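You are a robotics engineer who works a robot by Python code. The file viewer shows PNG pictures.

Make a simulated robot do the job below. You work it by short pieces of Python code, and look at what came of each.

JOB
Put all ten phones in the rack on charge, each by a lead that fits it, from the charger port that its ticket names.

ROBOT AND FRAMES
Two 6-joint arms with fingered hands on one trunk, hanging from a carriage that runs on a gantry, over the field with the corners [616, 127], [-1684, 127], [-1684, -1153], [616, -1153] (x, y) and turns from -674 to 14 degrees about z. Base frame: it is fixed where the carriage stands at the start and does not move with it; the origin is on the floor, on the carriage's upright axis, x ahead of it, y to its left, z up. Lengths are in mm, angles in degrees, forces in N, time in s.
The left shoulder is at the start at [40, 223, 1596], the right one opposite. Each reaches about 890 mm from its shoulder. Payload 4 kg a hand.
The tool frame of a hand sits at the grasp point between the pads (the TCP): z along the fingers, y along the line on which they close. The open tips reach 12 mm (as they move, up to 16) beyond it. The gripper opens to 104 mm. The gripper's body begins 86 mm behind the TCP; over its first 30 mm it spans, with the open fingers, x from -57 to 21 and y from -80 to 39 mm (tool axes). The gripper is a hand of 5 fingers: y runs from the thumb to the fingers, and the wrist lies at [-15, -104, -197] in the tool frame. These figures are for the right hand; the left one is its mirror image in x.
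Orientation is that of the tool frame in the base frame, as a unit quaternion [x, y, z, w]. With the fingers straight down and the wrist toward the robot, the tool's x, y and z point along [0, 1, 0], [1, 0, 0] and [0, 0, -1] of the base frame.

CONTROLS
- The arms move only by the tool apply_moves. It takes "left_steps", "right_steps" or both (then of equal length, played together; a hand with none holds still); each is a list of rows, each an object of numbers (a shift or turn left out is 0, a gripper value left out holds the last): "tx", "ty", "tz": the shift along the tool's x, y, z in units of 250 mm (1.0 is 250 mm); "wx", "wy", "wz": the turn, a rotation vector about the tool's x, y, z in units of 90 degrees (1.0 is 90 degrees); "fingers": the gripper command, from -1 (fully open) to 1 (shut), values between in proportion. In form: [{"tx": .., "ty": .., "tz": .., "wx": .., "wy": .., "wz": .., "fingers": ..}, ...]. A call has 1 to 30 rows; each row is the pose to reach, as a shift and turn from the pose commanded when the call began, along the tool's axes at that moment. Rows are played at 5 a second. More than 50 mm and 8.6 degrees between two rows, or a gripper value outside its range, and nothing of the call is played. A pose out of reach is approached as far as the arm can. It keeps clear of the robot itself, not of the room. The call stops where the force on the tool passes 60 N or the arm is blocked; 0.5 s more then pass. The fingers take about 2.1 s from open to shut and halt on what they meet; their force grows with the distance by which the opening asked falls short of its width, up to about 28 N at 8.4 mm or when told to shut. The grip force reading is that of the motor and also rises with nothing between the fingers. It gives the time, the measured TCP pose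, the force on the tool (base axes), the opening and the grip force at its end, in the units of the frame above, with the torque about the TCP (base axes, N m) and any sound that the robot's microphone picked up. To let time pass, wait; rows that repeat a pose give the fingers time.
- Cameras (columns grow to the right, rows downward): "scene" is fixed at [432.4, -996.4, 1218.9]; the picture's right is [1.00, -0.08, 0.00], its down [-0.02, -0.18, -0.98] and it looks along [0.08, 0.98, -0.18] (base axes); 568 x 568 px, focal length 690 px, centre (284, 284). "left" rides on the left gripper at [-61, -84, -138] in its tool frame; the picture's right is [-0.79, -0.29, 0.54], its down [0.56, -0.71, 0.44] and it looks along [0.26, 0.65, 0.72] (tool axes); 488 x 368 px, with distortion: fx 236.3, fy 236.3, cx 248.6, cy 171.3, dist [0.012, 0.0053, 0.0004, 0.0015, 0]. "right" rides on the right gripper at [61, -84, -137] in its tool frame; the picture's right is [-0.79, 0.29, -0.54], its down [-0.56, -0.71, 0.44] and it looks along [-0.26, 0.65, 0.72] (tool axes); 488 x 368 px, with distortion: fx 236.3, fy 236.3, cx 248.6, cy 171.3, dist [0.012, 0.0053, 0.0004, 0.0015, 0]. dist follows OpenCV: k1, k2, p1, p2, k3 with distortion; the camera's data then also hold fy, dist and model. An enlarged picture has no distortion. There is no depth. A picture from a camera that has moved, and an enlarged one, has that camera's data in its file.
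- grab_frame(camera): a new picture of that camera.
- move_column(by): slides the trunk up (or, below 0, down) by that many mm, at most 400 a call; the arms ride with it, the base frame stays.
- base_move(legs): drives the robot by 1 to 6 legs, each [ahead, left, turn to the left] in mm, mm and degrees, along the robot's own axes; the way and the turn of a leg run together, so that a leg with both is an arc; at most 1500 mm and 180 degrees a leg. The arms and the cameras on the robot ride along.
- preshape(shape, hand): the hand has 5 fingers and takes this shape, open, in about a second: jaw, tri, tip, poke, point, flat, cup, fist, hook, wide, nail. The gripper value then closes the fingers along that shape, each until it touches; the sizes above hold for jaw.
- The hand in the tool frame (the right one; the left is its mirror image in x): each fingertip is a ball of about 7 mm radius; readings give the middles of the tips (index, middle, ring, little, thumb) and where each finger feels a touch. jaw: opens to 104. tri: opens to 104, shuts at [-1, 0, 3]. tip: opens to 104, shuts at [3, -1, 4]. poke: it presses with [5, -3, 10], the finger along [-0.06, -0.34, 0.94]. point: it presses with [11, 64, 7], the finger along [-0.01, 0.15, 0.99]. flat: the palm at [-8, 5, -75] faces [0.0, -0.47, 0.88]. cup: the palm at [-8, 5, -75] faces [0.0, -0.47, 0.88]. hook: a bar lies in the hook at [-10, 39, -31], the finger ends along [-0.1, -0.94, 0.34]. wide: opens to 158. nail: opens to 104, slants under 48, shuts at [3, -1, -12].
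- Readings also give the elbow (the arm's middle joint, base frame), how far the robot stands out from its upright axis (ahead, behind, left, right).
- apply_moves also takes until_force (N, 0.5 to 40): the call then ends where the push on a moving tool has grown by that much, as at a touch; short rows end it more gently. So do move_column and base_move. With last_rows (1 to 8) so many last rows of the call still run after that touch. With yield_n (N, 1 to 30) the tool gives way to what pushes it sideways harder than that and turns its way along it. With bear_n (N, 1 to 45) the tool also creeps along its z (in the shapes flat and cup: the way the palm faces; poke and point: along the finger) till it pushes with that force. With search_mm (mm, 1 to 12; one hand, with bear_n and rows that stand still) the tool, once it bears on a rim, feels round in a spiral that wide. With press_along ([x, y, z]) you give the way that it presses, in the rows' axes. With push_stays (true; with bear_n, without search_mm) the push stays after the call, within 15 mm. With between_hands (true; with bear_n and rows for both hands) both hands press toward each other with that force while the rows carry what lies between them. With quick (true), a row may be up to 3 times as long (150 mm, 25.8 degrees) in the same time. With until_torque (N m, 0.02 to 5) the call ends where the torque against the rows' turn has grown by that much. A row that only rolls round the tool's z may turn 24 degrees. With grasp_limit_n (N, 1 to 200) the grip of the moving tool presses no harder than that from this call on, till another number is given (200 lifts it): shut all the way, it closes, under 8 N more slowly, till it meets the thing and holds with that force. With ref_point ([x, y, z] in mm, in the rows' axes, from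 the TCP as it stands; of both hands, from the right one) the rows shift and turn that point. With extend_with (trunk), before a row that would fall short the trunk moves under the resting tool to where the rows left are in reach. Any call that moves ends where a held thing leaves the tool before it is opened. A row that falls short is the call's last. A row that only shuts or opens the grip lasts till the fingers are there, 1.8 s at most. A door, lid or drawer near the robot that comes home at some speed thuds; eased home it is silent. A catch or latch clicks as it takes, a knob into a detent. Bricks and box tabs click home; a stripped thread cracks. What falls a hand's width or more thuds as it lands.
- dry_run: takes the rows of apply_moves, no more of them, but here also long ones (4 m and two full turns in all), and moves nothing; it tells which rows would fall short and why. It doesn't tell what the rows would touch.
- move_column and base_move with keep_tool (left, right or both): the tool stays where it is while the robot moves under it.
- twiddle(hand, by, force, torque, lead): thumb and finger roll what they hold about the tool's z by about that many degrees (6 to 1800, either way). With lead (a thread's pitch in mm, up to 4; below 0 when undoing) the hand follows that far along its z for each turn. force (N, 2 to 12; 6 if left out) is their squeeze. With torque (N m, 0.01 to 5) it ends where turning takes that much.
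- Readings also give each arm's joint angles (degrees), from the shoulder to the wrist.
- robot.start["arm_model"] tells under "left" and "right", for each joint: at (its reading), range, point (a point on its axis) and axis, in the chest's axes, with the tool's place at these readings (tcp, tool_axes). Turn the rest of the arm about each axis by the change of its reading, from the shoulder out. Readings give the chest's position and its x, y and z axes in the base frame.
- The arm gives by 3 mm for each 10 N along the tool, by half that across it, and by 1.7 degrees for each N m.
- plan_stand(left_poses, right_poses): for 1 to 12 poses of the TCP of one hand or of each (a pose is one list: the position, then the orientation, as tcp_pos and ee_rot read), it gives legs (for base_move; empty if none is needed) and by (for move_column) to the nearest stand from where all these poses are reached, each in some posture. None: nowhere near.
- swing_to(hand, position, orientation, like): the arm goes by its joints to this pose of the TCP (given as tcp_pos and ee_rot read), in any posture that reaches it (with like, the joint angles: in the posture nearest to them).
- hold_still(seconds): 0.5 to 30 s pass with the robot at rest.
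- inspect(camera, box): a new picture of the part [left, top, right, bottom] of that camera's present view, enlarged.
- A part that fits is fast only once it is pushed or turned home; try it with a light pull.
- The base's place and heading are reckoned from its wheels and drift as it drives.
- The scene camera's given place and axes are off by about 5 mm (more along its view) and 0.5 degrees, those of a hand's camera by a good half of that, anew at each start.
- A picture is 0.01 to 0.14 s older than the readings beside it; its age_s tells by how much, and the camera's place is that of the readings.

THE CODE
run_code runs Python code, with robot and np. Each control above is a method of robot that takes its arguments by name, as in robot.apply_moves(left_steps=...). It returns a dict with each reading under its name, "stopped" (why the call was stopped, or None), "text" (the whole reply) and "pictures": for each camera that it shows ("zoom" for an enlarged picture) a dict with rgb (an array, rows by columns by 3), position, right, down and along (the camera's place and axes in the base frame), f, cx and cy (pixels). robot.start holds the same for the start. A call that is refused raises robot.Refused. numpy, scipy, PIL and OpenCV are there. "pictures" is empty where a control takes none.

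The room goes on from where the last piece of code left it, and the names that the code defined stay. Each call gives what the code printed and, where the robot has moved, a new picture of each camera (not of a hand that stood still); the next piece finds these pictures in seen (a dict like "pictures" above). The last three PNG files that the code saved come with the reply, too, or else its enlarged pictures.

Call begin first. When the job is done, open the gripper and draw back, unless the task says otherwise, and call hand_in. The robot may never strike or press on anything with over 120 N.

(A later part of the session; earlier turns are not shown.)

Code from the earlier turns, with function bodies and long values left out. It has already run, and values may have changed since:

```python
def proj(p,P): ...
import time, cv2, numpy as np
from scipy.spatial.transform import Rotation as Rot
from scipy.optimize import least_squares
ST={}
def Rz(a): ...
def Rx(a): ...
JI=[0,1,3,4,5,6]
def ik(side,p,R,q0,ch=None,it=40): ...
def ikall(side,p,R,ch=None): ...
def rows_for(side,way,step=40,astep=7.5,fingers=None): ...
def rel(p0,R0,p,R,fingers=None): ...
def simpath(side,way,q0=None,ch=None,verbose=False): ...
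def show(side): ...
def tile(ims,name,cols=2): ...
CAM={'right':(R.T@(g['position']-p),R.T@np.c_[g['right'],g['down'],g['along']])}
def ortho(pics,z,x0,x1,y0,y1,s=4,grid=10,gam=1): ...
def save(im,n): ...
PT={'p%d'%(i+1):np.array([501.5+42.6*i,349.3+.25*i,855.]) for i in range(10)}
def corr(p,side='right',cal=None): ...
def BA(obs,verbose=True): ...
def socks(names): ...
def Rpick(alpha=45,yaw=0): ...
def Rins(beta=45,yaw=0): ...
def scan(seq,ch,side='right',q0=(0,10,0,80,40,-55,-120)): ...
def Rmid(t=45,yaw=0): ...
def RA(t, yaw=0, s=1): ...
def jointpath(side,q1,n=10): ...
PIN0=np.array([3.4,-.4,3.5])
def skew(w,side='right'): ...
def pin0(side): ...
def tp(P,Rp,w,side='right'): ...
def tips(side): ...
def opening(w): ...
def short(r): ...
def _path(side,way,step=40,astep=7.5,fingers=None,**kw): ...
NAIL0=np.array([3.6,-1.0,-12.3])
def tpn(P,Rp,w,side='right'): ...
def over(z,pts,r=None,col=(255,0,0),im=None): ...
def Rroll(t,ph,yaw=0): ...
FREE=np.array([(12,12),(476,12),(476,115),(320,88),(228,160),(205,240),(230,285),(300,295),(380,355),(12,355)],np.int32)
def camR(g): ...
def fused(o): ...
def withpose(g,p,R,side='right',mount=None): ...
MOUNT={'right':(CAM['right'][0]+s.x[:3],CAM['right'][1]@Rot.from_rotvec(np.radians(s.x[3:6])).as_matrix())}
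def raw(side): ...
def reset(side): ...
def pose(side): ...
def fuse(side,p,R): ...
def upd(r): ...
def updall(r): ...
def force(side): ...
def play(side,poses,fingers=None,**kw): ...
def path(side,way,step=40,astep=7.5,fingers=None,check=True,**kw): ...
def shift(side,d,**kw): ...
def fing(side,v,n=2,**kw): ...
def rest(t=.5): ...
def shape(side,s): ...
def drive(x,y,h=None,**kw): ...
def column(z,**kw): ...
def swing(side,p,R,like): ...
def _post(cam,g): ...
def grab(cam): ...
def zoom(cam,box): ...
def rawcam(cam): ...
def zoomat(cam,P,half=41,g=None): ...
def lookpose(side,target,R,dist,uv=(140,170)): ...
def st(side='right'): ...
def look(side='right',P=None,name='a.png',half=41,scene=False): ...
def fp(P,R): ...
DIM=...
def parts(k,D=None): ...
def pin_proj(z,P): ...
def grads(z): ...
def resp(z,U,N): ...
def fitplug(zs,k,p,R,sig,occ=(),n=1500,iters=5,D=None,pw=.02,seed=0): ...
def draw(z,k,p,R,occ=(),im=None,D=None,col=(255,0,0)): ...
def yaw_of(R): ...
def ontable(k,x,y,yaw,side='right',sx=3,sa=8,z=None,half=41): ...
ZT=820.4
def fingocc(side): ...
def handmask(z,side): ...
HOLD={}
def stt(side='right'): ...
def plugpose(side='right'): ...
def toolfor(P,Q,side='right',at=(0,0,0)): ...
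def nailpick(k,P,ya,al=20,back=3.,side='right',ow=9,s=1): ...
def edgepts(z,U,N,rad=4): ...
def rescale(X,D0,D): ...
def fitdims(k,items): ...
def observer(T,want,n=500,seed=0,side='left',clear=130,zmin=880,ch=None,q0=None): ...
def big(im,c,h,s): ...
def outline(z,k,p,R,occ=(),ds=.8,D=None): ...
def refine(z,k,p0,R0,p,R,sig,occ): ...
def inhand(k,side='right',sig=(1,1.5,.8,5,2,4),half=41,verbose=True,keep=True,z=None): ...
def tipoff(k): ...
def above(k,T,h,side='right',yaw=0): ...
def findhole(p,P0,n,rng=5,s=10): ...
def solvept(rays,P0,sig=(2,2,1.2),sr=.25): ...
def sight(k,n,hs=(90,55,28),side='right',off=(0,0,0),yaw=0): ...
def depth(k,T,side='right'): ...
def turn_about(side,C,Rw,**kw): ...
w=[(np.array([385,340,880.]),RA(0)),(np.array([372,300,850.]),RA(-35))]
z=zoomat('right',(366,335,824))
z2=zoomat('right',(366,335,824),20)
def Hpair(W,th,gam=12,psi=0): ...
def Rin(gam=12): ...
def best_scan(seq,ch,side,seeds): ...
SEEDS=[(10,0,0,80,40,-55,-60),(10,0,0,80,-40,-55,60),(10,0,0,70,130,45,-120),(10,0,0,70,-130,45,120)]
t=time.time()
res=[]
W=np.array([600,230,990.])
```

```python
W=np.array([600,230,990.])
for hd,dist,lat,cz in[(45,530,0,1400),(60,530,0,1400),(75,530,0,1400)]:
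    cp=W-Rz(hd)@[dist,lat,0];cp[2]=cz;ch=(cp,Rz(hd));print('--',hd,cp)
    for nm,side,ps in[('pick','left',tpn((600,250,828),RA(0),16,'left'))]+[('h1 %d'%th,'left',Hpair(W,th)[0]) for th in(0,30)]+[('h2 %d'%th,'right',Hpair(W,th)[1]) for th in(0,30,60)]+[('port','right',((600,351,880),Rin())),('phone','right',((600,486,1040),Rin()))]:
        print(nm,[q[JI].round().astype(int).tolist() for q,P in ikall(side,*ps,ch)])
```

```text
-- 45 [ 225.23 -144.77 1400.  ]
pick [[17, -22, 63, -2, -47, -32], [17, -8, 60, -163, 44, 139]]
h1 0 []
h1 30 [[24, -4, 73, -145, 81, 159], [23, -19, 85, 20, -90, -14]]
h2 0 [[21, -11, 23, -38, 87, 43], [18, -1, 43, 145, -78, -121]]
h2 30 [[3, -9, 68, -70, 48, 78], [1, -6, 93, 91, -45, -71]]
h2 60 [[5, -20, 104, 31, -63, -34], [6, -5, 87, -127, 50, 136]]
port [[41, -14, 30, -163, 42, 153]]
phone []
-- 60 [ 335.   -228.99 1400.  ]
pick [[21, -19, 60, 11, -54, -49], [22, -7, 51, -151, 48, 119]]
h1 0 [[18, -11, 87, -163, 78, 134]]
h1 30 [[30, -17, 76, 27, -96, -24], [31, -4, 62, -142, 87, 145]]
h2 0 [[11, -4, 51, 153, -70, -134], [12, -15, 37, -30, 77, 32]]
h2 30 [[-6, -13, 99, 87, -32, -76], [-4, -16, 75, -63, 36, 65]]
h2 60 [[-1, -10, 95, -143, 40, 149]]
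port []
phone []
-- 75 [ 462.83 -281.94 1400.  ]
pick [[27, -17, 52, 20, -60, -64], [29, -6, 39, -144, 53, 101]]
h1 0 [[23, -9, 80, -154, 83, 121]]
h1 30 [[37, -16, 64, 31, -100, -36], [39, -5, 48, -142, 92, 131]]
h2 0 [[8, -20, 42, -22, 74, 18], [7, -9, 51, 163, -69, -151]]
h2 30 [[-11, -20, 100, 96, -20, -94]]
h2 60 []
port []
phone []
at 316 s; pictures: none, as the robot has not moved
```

```python
t=time.time();res=[]
LS=[(15,-10,0,65,0,-50,-30)]
for hd in(35,45,55,65):
  for dist in(450,510,570):
    for lat in(20,60,100):
      for cz in(1320,1400):
        W=np.array([600,220,935.]);cp=W-Rz(hd)@[dist,lat,0];cp[2]=cz;ch=(cp,Rz(hd))
        for th in(30,45):
            h1,h2=Hpair(W,th)
            a=best_scan([tpn((600,250,828),RA(0),16,'left'),h1],ch,'left',LS)
            if a[0]<2:continue
            for nm,sd in(('A',(0,-6,0,93,91,-45,-71)),('B',(3,-9,0,68,-70,48,78))):
                b=best_scan([(h2[0]-h2[1][:,2]*70,h2[1]),h2],ch,'right',[sd])
                if b[0]>2:res.append((round(min(a[0],b[0])),round(min(a[1],b[1])),nm,hd,dist,lat,cz,th,round(b[2]),a[3][JI].round(),a[4][JI].round(),b[3][JI].round(),b[4][JI].round()))
res.sort(key=lambda r:-min(r[0],r[1]));print(time.time()-t)
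for r in res[:12]:print(r)
res=[]
for hd in(45,55,65):
  for dist in(420,480,540):
    for lat in(-150,-250,-350):
      for cz in(1320,1400,1480):
        W=np.array([600,351,880.]);cp=W-Rz(hd)@[dist,lat,0];cp[2]=cz;ch=(cp,Rz(hd))
        b=best_scan([((600,351,880),Rin()),((600,351,1000),Rin()),((600,430,1040),Rin())],ch,'right',[(10,0,0,70,10,-60,-30)])
        if b[0]>2:res.append((round(b[0]),round(b[1]),hd,dist,lat,cz,round(b[2]),cp.round(),b[3][JI].round(),b[4][JI].round()))
res.sort(key=lambda r:-min(r[0],r[1]))
for r in res[:12]:print(r)
```

```text
2.5655953884124756
(12, 46, 'A', 35, 570, 100, 1400, 30, 643, array([ 21., -11.,  61.,   5., -46., -24.]), array([ 25.,  -5.,  76.,  31., -78., -11.]), array([ 11.,  -7.,  76.,  95., -54., -78.]), array([ 22., -10.,  53., 102., -53., -94.]))
(11, 35, 'A', 55, 570, 60, 1400, 30, 644, array([ 29., -12.,  51.,  18., -51., -47.]), array([ 35.,  -8.,  60.,  35., -84., -29.]), array([ -3., -11.,  92.,  94., -36., -82.]), array([  8., -12.,  71., 107., -35., -99.]))
(10, 51, 'A', 35, 510, 100, 1400, 30, 643, array([ 10., -13.,  77.,   4., -51., -26.]), array([ 14.,  -6.,  91.,  30., -82.,  -9.]), array([  1.,  -8.,  89.,  92., -55., -75.]), array([  8., -13.,  72.,  94., -53., -87.]))
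(10, 44, 'A', 45, 570, 60, 1400, 30, 644, array([ 25., -13.,  56.,  10., -47., -35.]), array([ 30.,  -8.,  68.,  31., -80., -19.]), array([  3.,  -5.,  86.,  96., -45., -78.]), array([ 13.,  -9.,  66., 104., -44., -93.]))
(10, 38, 'B', 45, 570, 60, 1400, 45, 643, array([ 25., -13.,  56.,  10., -47., -35.]), array([ 37.,  -4.,  54.,  46., -82., -18.]), array([  5.,  -8.,  74., -97.,  42., 103.]), array([ 12., -13.,  55., -87.,  38.,  84.]))
(10, 43, 'A', 45, 570, 100, 1400, 30, 644, array([ 24.,  -9.,  58.,  15., -50., -37.]), array([ 30.,  -4.,  69.,  36., -82., -20.]), array([  4., -11.,  84.,  92., -44., -80.]), array([ 14., -13.,  62., 103., -43., -97.]))
(9, 48, 'B', 35, 570, 100, 1320, 45, 644, array([ 19., -13.,  78.,   2., -61., -22.]), array([ 29.,   0.,  80.,  47., -89.,   2.]), array([  13.,   -9.,   79., -109.,   53.,  119.]), array([  16.,  -14.,   64., -105.,   48.,  105.]))
(9, 46, 'B', 35, 570, 100, 1400, 30, 643, array([ 21., -11.,  61.,   5., -46., -24.]), array([ 25.,  -5.,  76.,  31., -78., -11.]), array([ 14.,  -9.,  49., -71.,  57.,  73.]), array([ 26., -14.,  24., -62.,  58.,  56.]))
(9, 45, 'B', 35, 570, 100, 1400, 45, 643, array([ 21., -11.,  61.,   5., -46., -24.]), array([ 30.,   0.,  65.,  48., -79.,  -9.]), array([ 13.,  -9.,  64., -98.,  50., 100.]), array([ 19., -14.,  44., -89.,  45.,  82.]))
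(9, 47, 'B', 45, 570, 60, 1400, 30, 644, array([ 25., -13.,  56.,  10., -47., -35.]), array([ 30.,  -8.,  68.,  31., -80., -19.]), array([  6.,  -9.,  61., -66.,  49.,  72.]), array([ 16., -14.,  40., -59.,  50.,  56.]))
(9, 27, 'A', 65, 570, 20, 1400, 30, 644, array([ 35., -14.,  40.,  22., -50., -57.]), array([ 43., -11.,  46.,  34., -83., -37.]), array([ -8., -10.,  97., 100., -27., -88.]), array([   3.,  -11.,   76.,  118.,  -28., -108.]))
(8, 53, 'A', 35, 450, 100, 1400, 30, 643, array([ -1., -15.,  89.,   3., -53., -28.]), array([  4.,  -7., 104.,  28., -85.,  -9.]), array([-10.,  -9.,  99.,  91., -56., -75.]), array([ -3., -15.,  84.,  90., -55., -85.]))
(40, 51, 65, 480, -350, 1480, 625, array([  80.,   64., 1480.]), array([  4.,  19.,  79.,  40., -51., -16.]), array([ 14.,  17.,  95.,  32., -74.,  -2.]))
(38, 55, 55, 540, -350, 1480, 625, array([   4.,  109., 1480.]), array([ 20.,  18.,  60.,  47., -55., -35.]), array([ 27.,  15.,  79.,  36., -75., -16.]))
(37, 56, 55, 480, -350, 1480, 625, array([  38.,  159., 1480.]), array([  7.,  21.,  76.,  48., -56., -29.]), array([ 16.,  18.,  95.,  38., -78., -11.]))
(37, 51, 65, 540, -350, 1480, 625, array([  55.,   10., 1480.]), array([ 16.,  16.,  65.,  40., -51., -21.]), array([ 26.,  14.,  80.,  30., -72.,  -7.]))
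(35, 59, 45, 420, -350, 1480, 625, array([  56.,  302., 1480.]), array([ -2.,  25.,  84.,  56., -59., -37.]), array([  5.,  23., 107.,  47., -80., -14.]))
(35, 60, 45, 540, -350, 1480, 625, array([ -29.,  217., 1480.]), array([ 25.,  18.,  52.,  53., -60., -48.]), array([ 28.,  15.,  77.,  41., -80., -26.]))
(34, 61, 45, 480, -350, 1480, 625, array([  13.,  259., 1480.]), array([ 10.,  21.,  71.,  54., -61., -41.]), array([ 17.,  18.,  94.,  44., -81., -20.]))
(34, 53, 55, 420, -350, 1480, 625, array([  72.,  208., 1480.]), array([ -5.,  24.,  88.,  50., -53., -25.]), array([  4.,  23., 108.,  41., -76.,  -6.]))
(32, 49, 65, 420, -350, 1480, 625, array([ 105.,  118., 1480.]), array([ -8.,  22.,  90.,  41., -49., -12.]), array([  3.,  22., 108.,  34., -74.,   4.]))
(32, 62, 65, 540, -350, 1400, 625, array([  55.,   10., 1400.]), array([ 12.,  19.,  83.,  37., -62., -10.]), array([ 29.,  16.,  89.,  30., -83.,  -1.]))
(30, 61, 65, 480, -350, 1400, 625, array([  80.,   64., 1400.]), array([  1.,  23.,  96.,  39., -61.,  -5.]), array([ 18.,  20., 105.,  34., -85.,   5.]))
(29, 66, 55, 540, -350, 1400, 625, array([   4.,  109., 1400.]), array([ 15.,  21.,  79.,  45., -66., -22.]), array([ 30.,  16.,  89.,  37., -86., -10.]))
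at 316 s; pictures: none, as the robot has not moved
```

```python
path('right',[(np.array([380,300,930.]),RA(-10)),(np.array([400,280,1020.]),Rroll(10,-90))]);shape('right','tip');fing('right',opening(24),grasp_limit_n=10)
column(1400);drive(142,-271,55);show('right');show('left');shape('left','nail');fing('left',opening(26))
w=[(np.array([300,250,1020.]),RA(0,-20)),(np.array([440,260,930.]),RA(0,0))];print(simpath('left',w,verbose=True))
```

```text
Traceback (most recent call last):
  File "code56", line 2, in <module>
    column(1400);drive(142,-271,55);show('right');show('left');shape('left','nail');fing('left',opening(26))
    ~~~~~~^^^^^^
RuntimeError: COL STOP the arm was blocked (the scanner: something stands in the trunk's way); the commanded pose is now the measured one
at 324 s; pictures: scene, right, left
```

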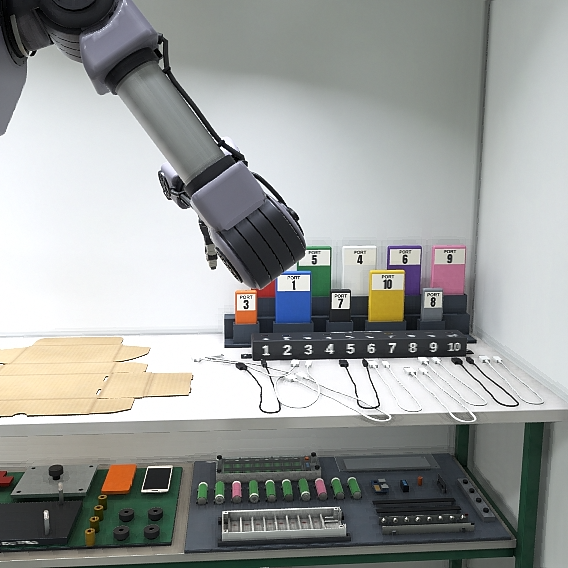

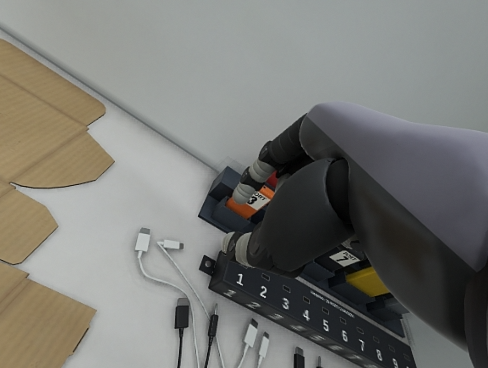

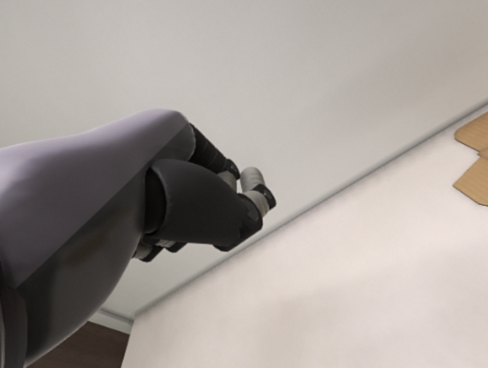

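```python
print(ST['text'])
```

```text
time_s: 324.5
left_tcp_pos: [-258.4, 278.3, 1107.2]
left_ee_rot: [-0.001, 0.989, 0.148, 0.002]
left_contact_force: [0.3, 0.3, -0.5]
left_moment: [0.0, 0.04, -0.03]
left_grip_width: 96.2
left_grip_force: 0.0
left_shape: fist
left_fingertips: [[-7.4, -5.2, -58.1], [9.6, -7.9, -57.9], [25.9, -10.1, -63.5], [42.1, -11.2, -67.1], [-20.4, 18.1, -20.5]]
left_joint angles: [-6.4, 15.3, 0.0, 143.9, 7.5, -82.7, 12.6]
left_elbow: [-274.4, -118.6, 1054.6]
right_tcp_pos: [401.0, 279.8, 1029.2]
right_ee_rot: [0.002, 0.996, 0.089, -0.001]
right_contact_force: [-0.1, -0.2, -0.5]
right_moment: [0.01, 0.02, 0.03]
right_grip_width: 22.0
right_grip_force: 0.0
right_shape: tip
right_fingertips: [[6.9, 17.6, 3.8], [-10.1, -3.6, -47.9], [-26.3, -6.6, -54.5], [-41.6, -8.9, -62.0], [0.5, -19.9, 2.9]]
right_joint angles: [-16.4, 36.7, 0.0, 131.5, 17.0, -64.4, 26.4]
right_elbow: [470.0, -159.0, 1116.6]
trunk travel left (down, up): [-562.0, 238.0]
robot x, y, heading: [42.1, -146.6, 90.1]
stands out: [469.0, 94.0, 376.0, 506.0]
chest position: [41.1, -150.2, 1388.4]
chest axes: [[-0.0004, 1.0, -0.0001], [-1.0, -0.0004, 0.0001], [0.0001, 0.0001, 1.0]]
stops so far: 1
stopped: the arm was blocked (the scanner: something stands in the trunk's way); the commanded pose is now the measured one
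at 324 s; pictures: none, as the robot has not moved
```

```python
drive(142,-271,55);show('right');show('left');print(ST['chest position']);shape('left','nail');fing('left',opening(26))
w=[(np.array([300,250,1020.]),RA(0,-20)),(np.array([440,260,930.]),RA(0,0))];print(simpath('left',w,verbose=True))
```

```text
right [ 682.2 -122.6 1031.3] y [0.56 0.81 0.18] z [ 0.1   0.15 -0.98] F [-0.3, 0.0, 0.0] w 22.0 gf 0.0 q [-16.3, 36.6, 0.0, 131.6, 16.9, -64.5, 26.4]
left [ 139.7  251.2 1108.1] y [0.54 0.79 0.29] z [ 0.17  0.24 -0.96] F [-0.1, -0.4, -0.6] w 96.2 gf 0.1 q [-6.3, 15.3, 0.0, 143.9, 7.6, -82.7, 12.6]
[142.7, -271.2, 1389.1]
[ -5.06  16.88   0.   142.16  13.81 -82.52   8.18] 0.0
[ -3.01  17.13   0.   139.95  19.5  -83.21   2.46] 0.0
[ -0.53  16.73   0.   137.35  24.77 -84.67  -3.71] 0.0
[  2.3   15.73   0.   134.33  29.44 -86.88 -10.18] 0.0
[  5.36  14.19   0.   130.88  33.35 -89.74 -16.81] 0.0
[  8.59  12.24   0.   126.97  36.38 -93.08 -23.47] 0.0
[ 11.91   9.98   0.   122.62  38.49 -96.7  -30.11] 0.0
[  15.27    7.53    0.    117.81   39.69 -100.41  -36.72] 0.0
[  18.67    4.99    0.    112.52   40.01 -104.01  -43.31] 0.0
[  22.09    2.44    0.    106.74   39.52 -107.34  -49.91] 0.0
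[  25.56   -0.05    0.    100.41   38.3  -110.24  -56.55] 0.0
[  26.21   -4.12    0.     95.42   31.95 -104.99  -56.85] 0.0
[ 27.07  -7.58   0.    89.92  26.64 -98.96 -56.33] 0.0
[ 28.23 -10.51   0.    83.81  22.17 -92.31 -55.02] 0.0
[ 29.79 -12.99   0.    76.94  18.39 -85.1  -52.96] 0.0
[ 31.93 -15.05   0.    69.02  15.15 -77.31 -50.17] 0.0
{'q': array([ 32., -15.,   0.,  69.,  15., -77., -50.]), 'margin': 2, 'err': np.float64(0.0), 'jump': 8, 'maxx': 369, 'maxy': 300, 'minz': 1058}
at 331 s; pictures: scene, right, left
```

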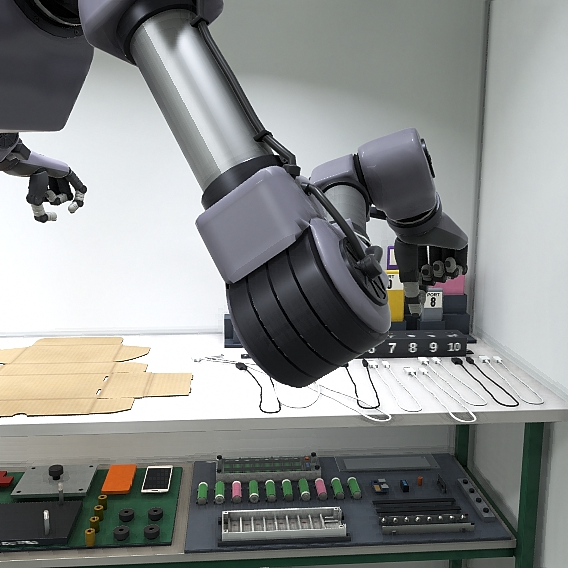

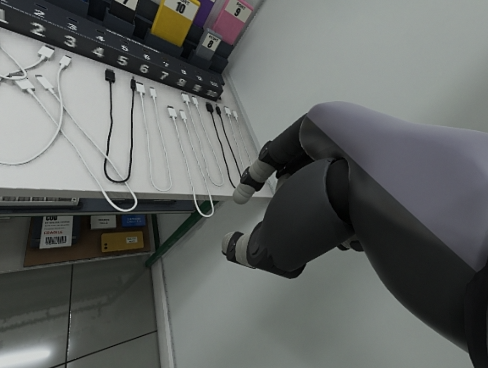

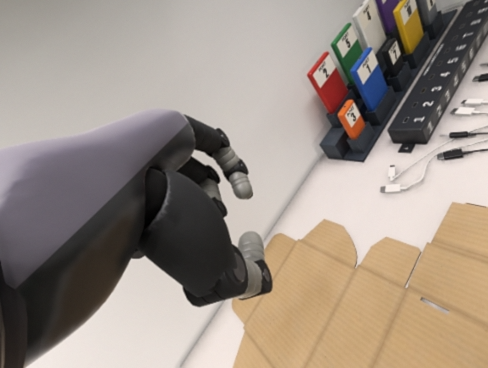

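```python
FREEL=FREE.copy();FREEL[:,0]=492-FREEL[:,0]
def calviews(side,cands,names):
    obs=[];k=0;F=FREEL if side=='left' else FREE
    for P,R in cands:
        try: path(side,[(np.array(P,float),R)])
        except RuntimeError as e: print(e);continue
        rest(.6);g=grab(side);n0=len(obs)
        for n in names:
            u,v=proj(g,PT[n])
            if cv2.pointPolygonTest(F,(float(u),float(v)),False)<0:continue
            z=zoomat(side,PT[n]);X,sc,im=findhole(z,PT[n],n,rng=8)
            if sc>.7:obs.append(dict(n=n,uv=proj(z,X),pic={a:b for a,b in z.items() if a!='rgb'},fz=z['tool'],view=k));last=(n,X-PT[n],round(sc,2))
        print(P,len(obs)-n0,last if len(obs)>n0 else '');k+=1
    return obs,k
cands=[((300,290,1020),RA(0,65)),((400,330,960),RA(0,70)),((420,340,930),RA(0,100)),((440,300,940),Rz(125)@RA(0)),((450,330,960),Rx(-15)@RA(0,85)),((400,370,940),RA(0,40)),((385,400,920),RA(-5,15)),((380,380,900),RA(-10,40)),((400,300,950),RA(0,55))]
OL,nv=calviews('left',cands,['p1','p2','p3','p4','f3'])
def calib(side,obs,nv):
    names=sorted({o['n'] for o in obs})
    def res(x):
        m=(CAM[side][0]+x[:3],CAM[side][1]@Rot.from_rotvec(np.radians(x[3:6])).as_matrix());V=x[12:].reshape(-1,6);r=[]
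        for o in obs:
            p,R=o['fz'];v=V[o['view']];g=withpose(o['pic'],p+v[:3],Rot.from_rotvec(np.radians(v[3:])).as_matrix()@R,mount=m);P=Rot.from_rotvec(np.radians(x[9:12])).apply(PT[o['n']]-PT['p2'])+PT['p2']+x[6:9]
            r.append((proj(g,P)-o['uv'])/g['f']*np.linalg.norm(P-g['position'])/.25)
        return np.r_[np.concatenate(r),x[:3]/2.5,x[3:6]/.3,x[6:9]/[3,3,.6],x[9:12]/[.05,.05,.5],(V/[.5,.5,.5,.08,.08,.08]).ravel()]
    s=least_squares(res,np.zeros(12+6*nv),loss='soft_l1',f_scale=2);print(s.x[:12],'\n',np.sqrt(np.diag(np.linalg.inv(s.jac.T@s.jac)))[:12],'\n',s.x[12:].reshape(-1,6)[:,:3].round(1).tolist())
    return (CAM[side][0]+s.x[:3],CAM[side][1]@Rot.from_rotvec(np.radians(s.x[3:6])).as_matrix())
ML=calib('left',OL,nv)
p,R=pose('left');z=zoomat('left',p+R@[0,0,-12],50);z2=withpose(z,p,R,mount=ML)
tile([over(z,tips('left'),7),over(z2,tips('left'),7)],'a.png')
```

```text
fell short 90.1  tool's z of: [90.0, 0.0]
trunk travel left (down, up): [-562.0, 238.0]
robot x, y, heading: [139.9, -272.9, 55.4]
stands out: [547.0, 94.0, 306.0, 505.0]
chest position: [142.3, -271.4, 1389.1]
chest axes: [[0.5687, 0.8225, -0.0003], [-0.8225, 0.5687, 0.0001], [0.0003, 0.0002, 1.0]]
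stops so far: 1
fell short 212.6 ut the tool's z of: [90.0, 0.0]
trunk travel left (down, up): [-562.0, 238.0]
robot x, y, heading: [139.9, -272.9, 55.4]
stands out: [548.0, 94.0, 305.0, 505.0]
chest position: [142.7, -271.1, 1389.1]
chest axes: [[0.5688, 0.8225, 0.0001], [-0.8225, 0.5688, 0.0], [-0.0001, 0.0, 1.0]]
stops so far: 1
fell short 247.2 urn about the tool's z of: [90.0, 0.0]
trunk travel left (down, up): [-562.0, 238.0]
robot x, y, heading: [139.9, -272.9, 55.4]
stands out: [548.0, 94.0, 305.0, 505.0]
chest position: [142.7, -271.2, 1389.1]
chest axes: [[0.5688, 0.8225, 0.0], [-0.8225, 0.5688, 0.0], [0.0, 0.0, 1.0]]
stops so far: 1
path check {'q': array([ 50., -23.,   0.,  20., -54., -80., 103.]), 'margin': 0, 'err': np.float64(47.7), 'jump': 25, 'maxx': 472, 'maxy': 252, 'minz': 1072}
fell short 255.9 urn about the tool's z of: [90.0, 0.0]
trunk travel left (down, up): [-562.0, 238.0]
robot x, y, heading: [139.9, -272.9, 55.4]
stands out: [548.0, 94.0, 306.0, 505.0]
chest position: [142.6, -271.2, 1389.1]
chest axes: [[0.5688, 0.8225, 0.0], [-0.8225, 0.5688, 0.0], [0.0, 0.0, 1.0]]
stops so far: 1
fell short 217.5  tool's z of: [90.0, 0.0]
trunk travel left (down, up): [-562.0, 238.0]
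robot x, y, heading: [139.9, -272.9, 55.4]
stands out: [564.0, 94.0, 299.0, 505.0]
chest position: [142.3, -271.3, 1389.1]
chest axes: [[0.5688, 0.8225, -0.0003], [-0.8225, 0.5688, 0.0002], [0.0003, 0.0001, 1.0]]
stops so far: 1
(385, 400, 920) 4 ('p4', array([-1.35,  0.85,  0.  ]), 0.91)
(380, 380, 900) 5 ('f3', array([-1.35,  0.45,  0.  ]), 0.93)
fell short 31.8  tool's z of: [80.0, 0.0]
trunk travel left (down, up): [-562.0, 238.0]
robot x, y, heading: [139.9, -272.8, 55.4]
stands out: [695.0, 94.0, 291.0, 505.0]
chest position: [142.5, -270.9, 1389.1]
chest axes: [[0.5687, 0.8225, 0.0001], [-0.8225, 0.5687, 0.0003], [0.0002, -0.0003, 1.0]]
stops so far: 1
[-0.87  1.2   1.15  0.12 -0.09  0.05 -0.1  -0.06  0.07 -0.    0.    0.06] 
 [1.49 1.41 0.96 0.17 0.2  0.21 1.37 1.53 0.59 0.05 0.05 0.26] 
 [[-0.0, -0.1, 0.0], [0.0, 0.1, -0.1]]
at 339 s; pictures: scene, left, a.png
```

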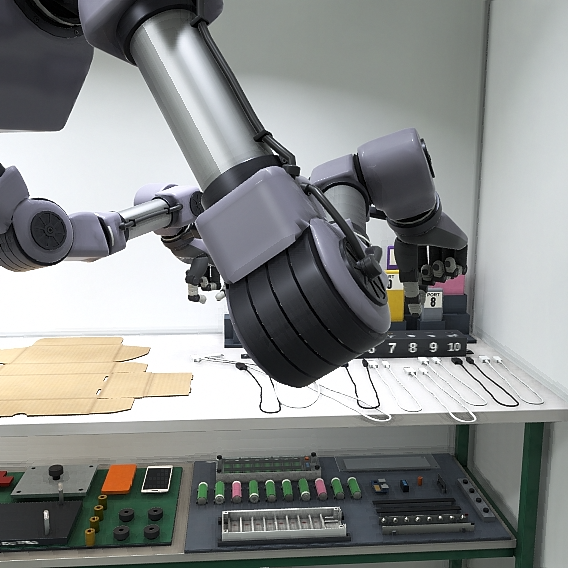

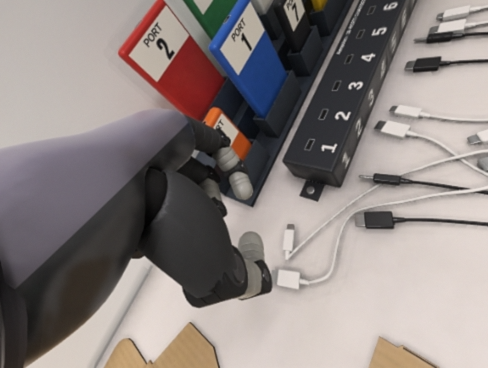

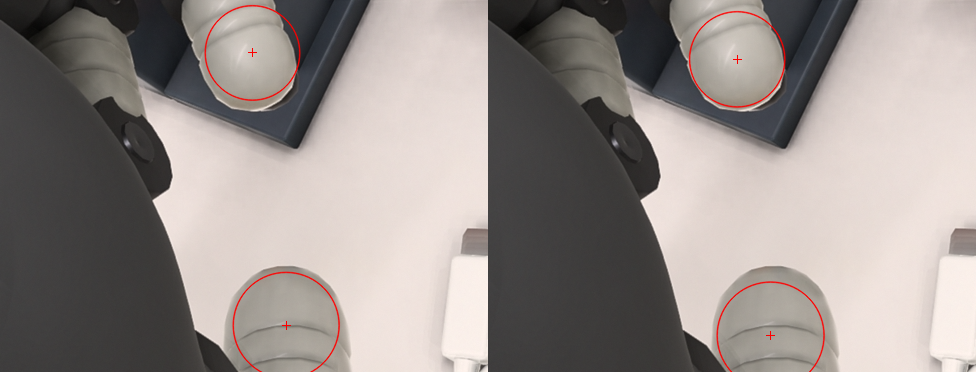

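```python
MOUNT['left']=(CAM['left'][0]+np.array([-.5,.7,.8]),ML[1]);show('left')
def dry(side,way,step=40,astep=7.5):
    rows=rows_for(side,way,step,astep)
    if len(rows)>30: rows=[rows[i] for i in np.linspace(0,len(rows)-1,30).round().astype(int)]
    p0,R0=pose(side);return robot.dry_run(**{side+'_steps':[rel(p0,R0,p,R) for p,R in rows]})
t=time.time();r=dry('left',[(np.array([400,300,950.]),RA(0,55))]);print({k:v for k,v in r.items() if k!='pictures'},time.time()-t)
r=dry('left',[(np.array([380,300,900.]),RA(0,0)),tpn((372,318,828),RA(0),16,'left')]);print(r['text'])
r=dry('left',[(np.array([400,260,930.]),RA(0,0)),tpn((420,250,828),RA(0),16,'left'),Hpair((420,220,935),30)[0]]);print(r['text'])
```

```text
left [392.39 326.75 935.51] y [ 0.63  0.77 -0.01] z [ 0.03 -0.04 -1.  ] F [-1.2, -0.2, 1.3] w 25.4 gf 0.0 q [27.7, -14.7, 0.0, 72.3, -10.3, -64.2, 0.4]
{'stopped': None, 'text': "left hand would fall short: row 1 (row 1: the arm would meet the robot's body; short by 31.0 mm and 5.0 degrees; the last pose is in reach with the trunk moved by 200.0 mm; with extend_with the robot looks for a place from which the rows are in reach)\nleft fingertips at the last pose, as now bent (base frame): [[417.0, 310.0, 961.0], [389.0, 301.0, 996.0], [374.0, 308.0, 1005.0], [359.0, 314.0, 1011.0], [387.0, 281.0, 962.0]]", 'left hand would fall short': "row 1 (row 1: the arm would meet the robot's body; short by 31.0 mm and 5.0 degrees; the last pose is in reach with the trunk moved by 200.0 mm; with extend_with the robot looks for a place from which the rows are in reach)", 'left fingertips at the last pose, as now bent (base frame)': [[417.0, 310.0, 961.0], [389.0, 301.0, 996.0], [374.0, 308.0, 1005.0], [359.0, 314.0, 1011.0], [387.0, 281.0, 962.0]]} 0.19170093536376953
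every row is in reach
left fingertips at the last pose, as now bent (base frame): [[392.0, 317.0, 828.0], [364.0, 329.0, 862.0], [357.0, 344.0, 870.0], [351.0, 359.0, 876.0], [351.0, 316.0, 827.0]]
every row is in reach
left fingertips at the last pose, as now bent (base frame): [[440.0, 219.0, 935.0], [412.0, 247.0, 958.0], [406.0, 264.0, 957.0], [399.0, 280.0, 955.0], [399.0, 218.0, 935.0]]
at 339 s; pictures: scene
```

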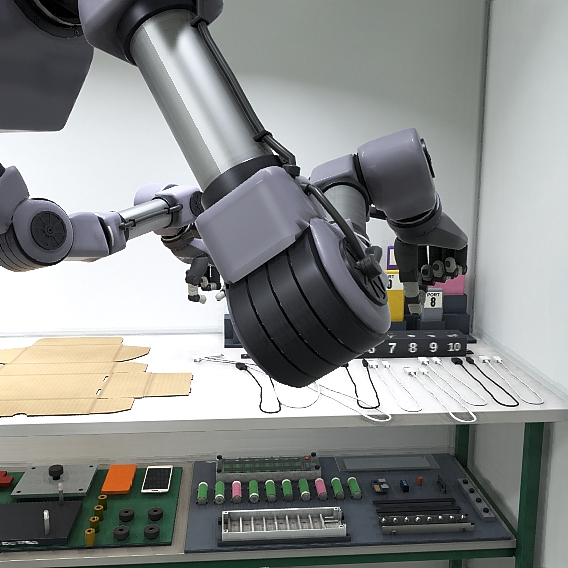

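```python
_path2=path
def path(side,way,step=40,astep=7.5,fingers=None,check=True,**kw):
    p0,R0=pose(side)
    if check and (max(np.linalg.norm(np.array(p)-p0) for p,R in way)>25 or max(np.abs(R-R0).max() for p,R in way)>.1):
        r=dry(side,way)
        if 'every row is in reach' not in r['text']: raise RuntimeError('dry: '+r['text'].split('\n')[0][:200])
    return _path2(side,way,step,astep,fingers,check,**kw)
path('left',[(np.array([385,360,950.]),RA(0,25))]);rest()
g=grab('left');z=zoomat('left',(390,325,824),70)
save(ortho([g,z],825,320,640,20,380,3,grid=20),'a.png')
h1,h2=Hpair((420,220,935),30);p,R=pose('right')
for W in((420,220,935),(450,210,935),(450,240,960)):
    h1,h2=Hpair(W,30)
    w=[(np.array([640,50,1010.]),Rz(-15)@Rmid(35)),(h2[0]-h2[1][:,2]*90,h2[1]),h2];print(simpath('right',w),dry('right',w)['text'].split('\n')[0])
```

```text
{'q': array([  5., -13.,   0.,  78., 102., -35., -94.]), 'margin': 10, 'err': np.float64(0.1), 'jump': 14, 'maxx': 632, 'maxy': 49, 'minz': 933} right hand would fall short: row 13, 14 (row 13: the arm would meet the robot's body; short by 6.0 mm and 0.0 degrees; the last pose is in reach with the trunk moved by 50.0 mm; with extend_with the robot looks for a place from which the rows are in reach)
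{'q': array([  6.,  -9.,   0.,  78., 104., -35., -92.]), 'margin': 14, 'err': np.float64(0.1), 'jump': 17, 'maxx': 632, 'maxy': 39, 'minz': 933} every row is in reach
{'q': array([  9., -12.,   0.,  78.,  97., -33., -86.]), 'margin': 11, 'err': np.float64(0.1), 'jump': 15, 'maxx': 632, 'maxy': 69, 'minz': 958} right hand would fall short: row 13 (row 13: the arm would meet the robot's body; short by 5.0 mm and 0.0 degrees; the last pose is in reach with the trunk moved by 50.0 mm; with extend_with the robot looks for a place from which the rows are in reach)
at 341 s; pictures: scene, left, a.png
```

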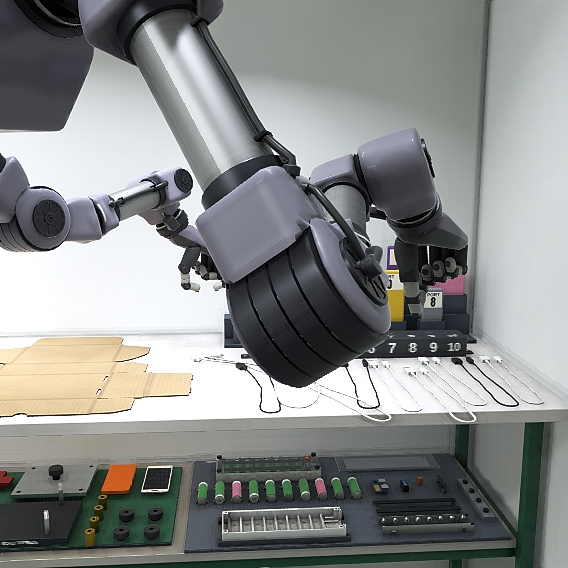

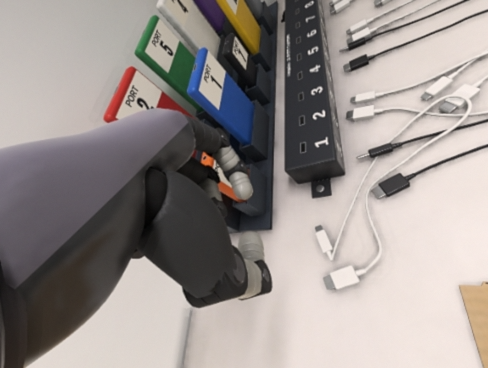

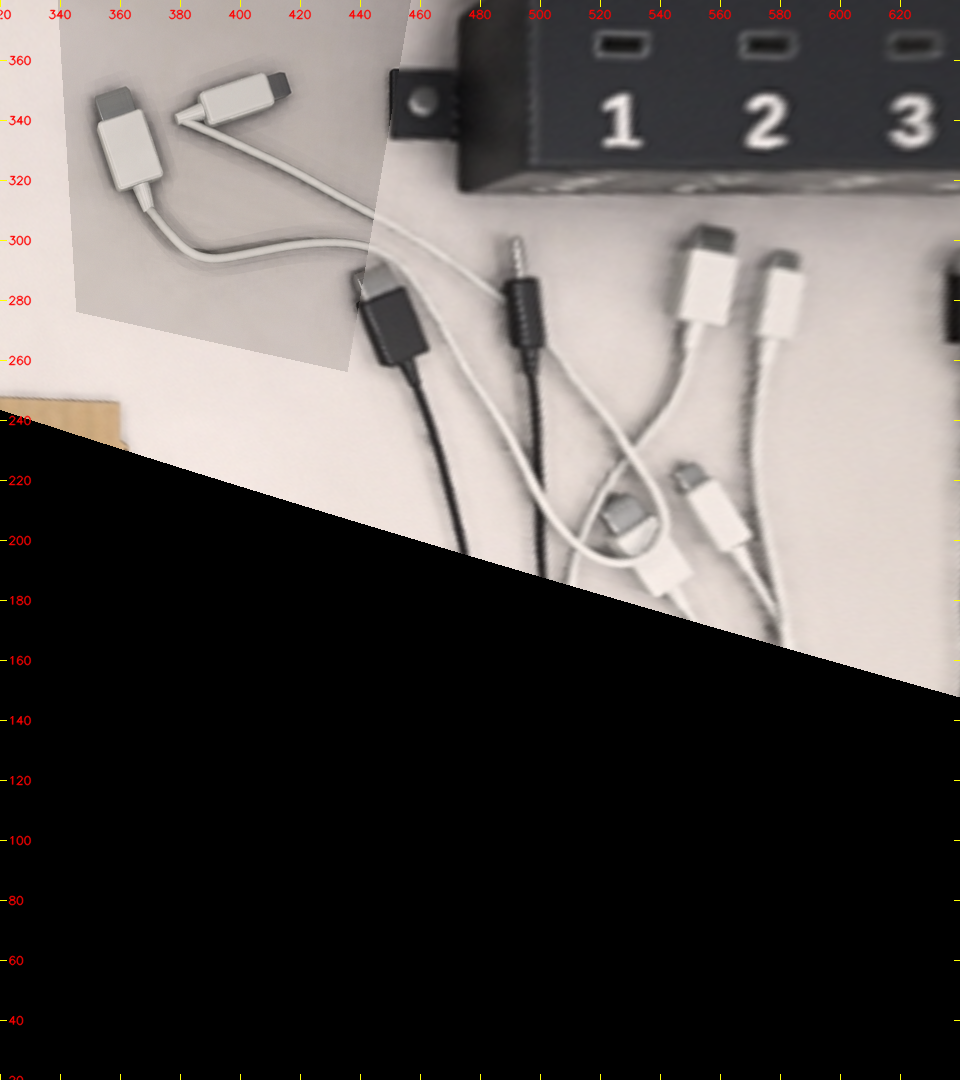

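```python
def nudge(k,P,d,side='left',yaw=20,zt=None,up=40):
    if ST[side+'_shape']!='point': shape(side,'point');fing(side,-1)
    I=np.array([11.,63.3,.3])*([1,1,1] if side=='right' else [-1,1,1]);R=RA(0,yaw);f=lambda X:(np.array(X,float)-R@I,R)
    top=(ZT+DIM[k]['t'] if zt is None else zt)+6.4
    p,R0=pose(side);path(side,[f((P[0],P[1],max(top+up,(p+R0@I)[2]))),f((P[0],P[1],top+7))])
    r=path(side,[f((P[0],P[1],top-4))],step=.8,until_force=1.0);stt(side)
    shift(side,[0,0,-.3])
    for dd in (d if np.ndim(d)==2 else [d]): shift(side,[dd[0],dd[1],0],step=5)
    stt(side);shift(side,[0,0,up])
def nailpick(k,P,ya,back=0.,side='left',ow=9,force=14):
    D=DIM[k];Rp=RA(0,ya);c=np.array(P)-Rz(ya)@[0,back,0]
    fing(side,opening(D['w']+ow))
    path(side,[tpn((c[0],c[1],ZT+34),Rp,D['w'],side),tpn((c[0],c[1],ZT+16),Rp,D['w'],side)])
    r=path(side,[tpn((c[0],c[1],ZT+3),Rp,D['w'],side)],step=1.5,until_force=2);stt(side)
    if min(t[2] for t in tips(side))>ZT+11: raise RuntimeError('stopped high')
    p,R=pose(side);r=play(side,[(p,R)]*5,1.,grasp_limit_n=5,bear_n=3.5);stt(side)
    i,t=tips(side);p,R=pose(side);m=(i+t)/2;Q=Rz(ya);d=Q.T@(np.array(P)-m);d[0]=0;d[2]=D['t']/2-7.7
    HOLD[side]=(R.T@(m+Q@d-p),R.T@Q)
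    shift(side,[0,0,16],step=8);fing(side,1,n=3,grasp_limit_n=force);stt(side)
def viewplug(k,x,y,ya,side='left',**kw):
    if ST[side+'_shape']!='nail': shape(side,'nail')
    fing(side,opening(DIM[k]['w']+9))
    path(side,[tpn(np.array([x,y,ZT+50])+Rz(ya)@[14,30,0],RA(0,ya),DIM[k]['w'],side)]);rest()
    P,a,s,im=ontable(k,x,y,ya,side,**kw);print(k,P,round(a,1),round(s,2));return P,a,im
nudge('A',(363,331),(-30,4))
pA,ya,im=viewplug('A',333,335,22,sx=4,sa=12);save(im,'a.png')
```

```text
F [-0.6, -0.3, 0.8] w 0.1 gf 0.2 touch i---- tipz [834.1, 860.7]
F [0.4, -0.2, 0.6] w 96.0 gf 0.1 touch None tipz [834.1, 860.5]
A [340.68 333.28 824.45] 22.2 0.09
at 356 s; pictures: scene, left, a.png
```

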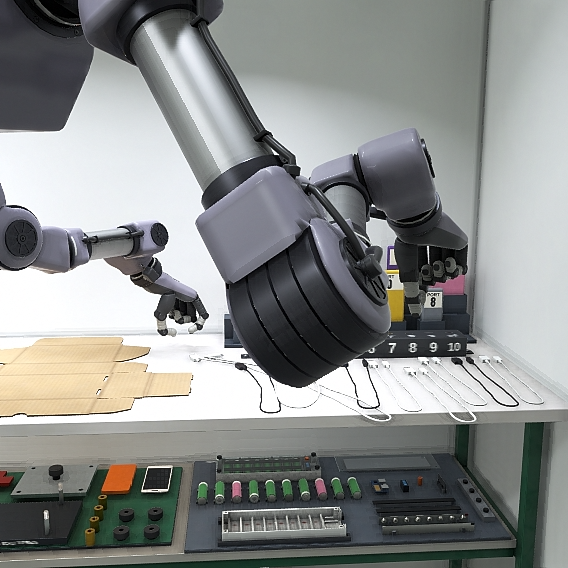

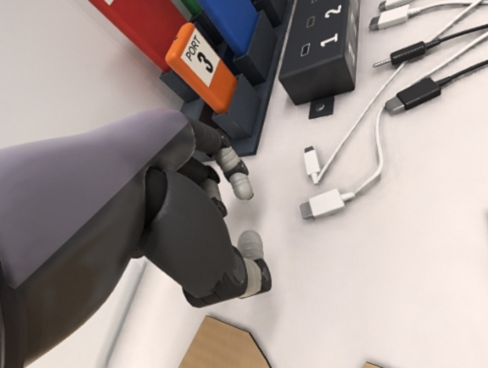

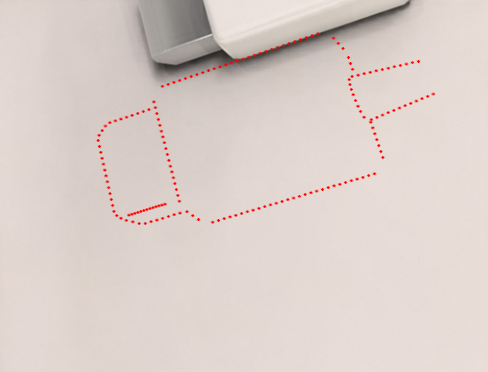

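```python
def nudge(k,P,d,side='left',yaw=20,zt=None,up=40):
    if ST[side+'_shape']!='point': shape(side,'point');fing(side,-1)
    I=np.array([11.,63.3,.3])*([1,1,1] if side=='right' else [-1,1,1]);R=RA(0,yaw);f=lambda X:(np.array(X,float)-R@I,R)
    top=(ZT+DIM[k]['t'] if zt is None else zt)+6.4
    p,R0=pose(side);path(side,[f((P[0],P[1],max(top+up,(p+R0@I)[2]))),f((P[0],P[1],top+7))])
    r=path(side,[f((P[0],P[1],top-4))],step=.8,until_force=1.2);stt(side)
    p,R=pose(side);way=[(p,R)];c=p.copy()
    for dd in (d if np.ndim(d)==2 else [d]): c=c+[dd[0],dd[1],0];way.append((c,R))
    L=np.linalg.norm(np.diff([w[0] for w in way],axis=0),axis=1).sum()
    s=simpath(side,way);assert s['err']<2 and 'every row' in dry(side,way)['text']
    rows=[(p,R)]*2+rows_for(side,way,max(4,L/24))
    r=play(side,rows,bear_n=2,press_along=[0,0,1.]);stt(side);shift(side,[0,0,up])
P,a,s,im=ontable('A',361,330,18,'left');print(P,a,s)
nudge('A',P,(-28,4))
pA,ya,im=viewplug('A',P[0]-28,P[1]+4,22,sx=4,sa=12);save(im,'a.png')
```

```text
[361.17 331.23 824.45] 21.601707861133466 0.6774822502288811
F [-0.4, 0.2, 0.8] w 95.9 gf 0.0 touch i---- tipz [834.6, 859.9]
F [1.1, 0.5, 2.9] w 95.9 gf 0.0 touch i---- tipz [834.6, 859.7]
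A [339.24 333.85 824.45] 31.4 0.66
at 372 s; pictures: scene, a.png
```

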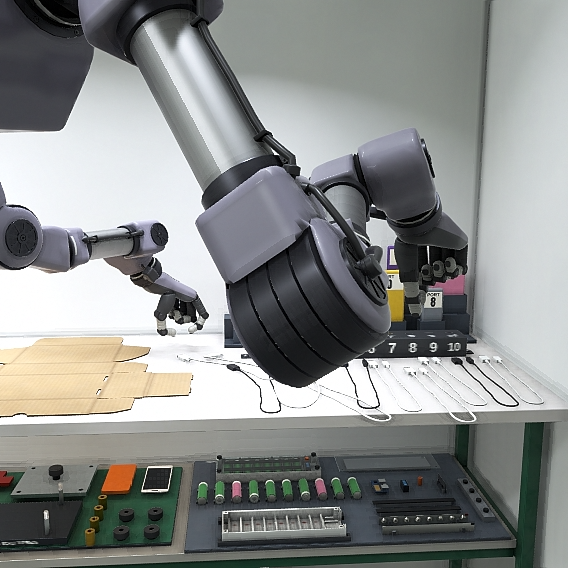

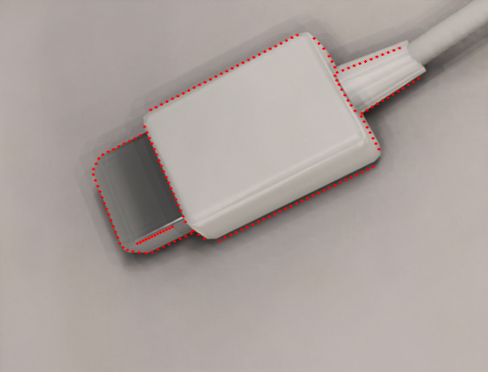

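```python
nailpick('A',pA,ya,back=-5)
z,im=inhand('A','left');a=[im]
W=np.array([450,210,935.]);QH=Rx(-30)
path('left',[toolfor((400,280,900),Rz(10),'left'),toolfor(W,QH,'left')],step=25);stt('left')
def R2for(Q,gam,k): return Q@Rz(gam)@Rmid(90)@skew(DIM[k]['t']-3,'right')
def h2for(P,Q,k,gam=12,back=3.,off=(0,0,0)):
    R=R2for(Q,gam,k);return P+Q@(np.array([0,-back,0])+off)-R@PIN0,R
P,Q=plugpose('left')
path('right',[(np.array([640,50,1010.]),Rz(-15)@Rmid(35)),h2for(P,Q,'A',off=(45,-55,0))]);rest()
z,im=inhand('A','left');a.append(im)
zr=zoomat('right',P,60);a.append(draw(zr,'A',*plugpose('left')));tile(a,'a.png',3)
```

```text
F [-0.1, -0.6, 1.8] w 25.5 gf 0.0 touch ----t tipz [828.5, 827.9]
F [-0.4, -1.4, 3.5] w 12.5 gf 4.8 touch i---t tipz [826.5, 828.4]
F [0.7, 0.3, 0.2] w 10.4 gf 13.9 touch i---t tipz [841.2, 841.0]
fit 0.66 moved [ 0.17 -0.79 -1.16 -0.97  2.21 -0.42] sd [0.2 0.2 0.4 0.4 0.6 0.3] tips in plug [12.7  4.2  4.1] [-13.2   4.6   2.9]
F [0.1, 0.0, -0.1] w 10.3 gf 14.8 touch i---t tipz [936.7, 935.4]
fit 0.62 moved [ 0.43  0.36 -0.7  -0.82  0.16  0.29] sd [0.3 0.2 0.4 0.5 0.7 0.3] tips in plug [12.3  3.7  4.9] [-13.6   4.3   3.7]
at 385 s; pictures: scene, right, left, a.png
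```

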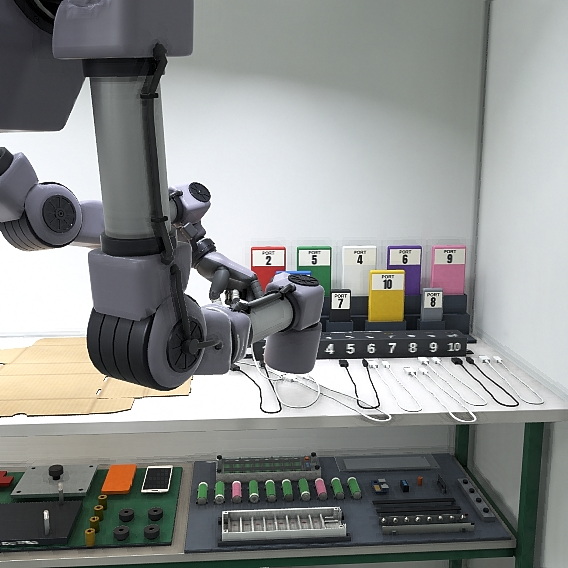

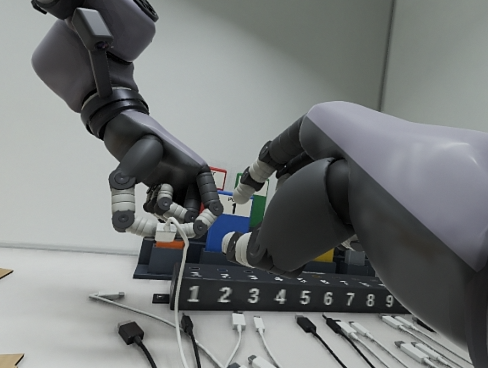

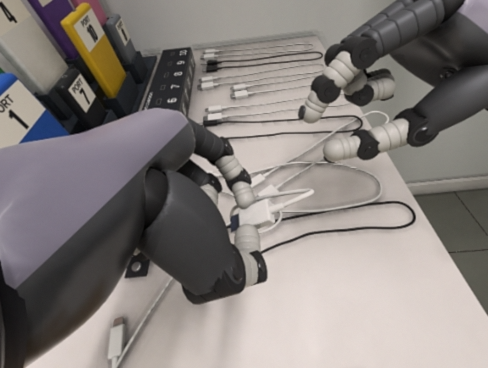

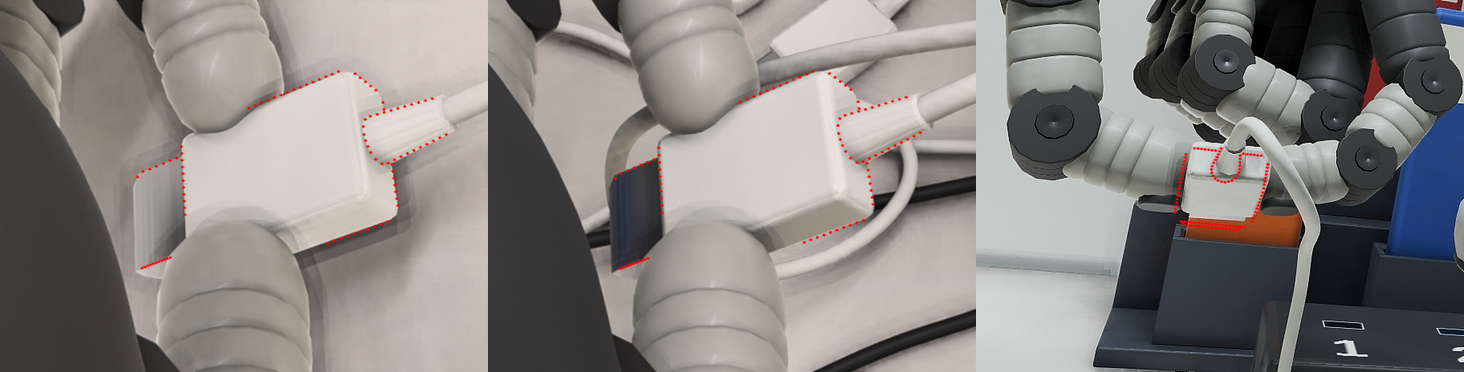

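```python
fing('right',opening(18))
P,Q=plugpose('left')
r=path('right',[h2for(P,Q,'A',off=(25,-28,0)),h2for(P,Q,'A',off=(0,-22,0))],step=6,until_force=3);print(short(r));rest();stt('right');stt('left')
z,im=inhand('A','left',sig=(.5,.5,.5,2,1.5,2));P,Q=plugpose('left')
zr=zoomat('right',P,41);handmask(zr,'right');occ=fingocc('right')+fingocc('left')
P2,Q2,s,d=fitplug([zr],'A',P,Q,(1.3,.7,1.3,1,1,1),occ);print(s,d)
tile([im,draw(zr,'A',P2,Q2,occ)],'a.png')
```

```text
F [1.2, 0.7, 0.0] w 16.4 gf 0.1 touch None tipz [960.8, 932.5]
F [-0.5, 0.7, 0.3] w 10.3 gf 14.4 touch i---t tipz [936.9, 936.7]
fit 0.56 moved [ 0.42  0.04 -0.24 -0.64 -0.44  1.74] sd [0.2 0.2 0.3 0.5 0.6 0.3] tips in plug [12.   3.3  5.1] [-13.8   5.    5.7]
0.4605281910479733 [-0.51  0.09  0.98 -0.76 -0.3   0.75]
at 391 s; pictures: scene, right, a.png
```

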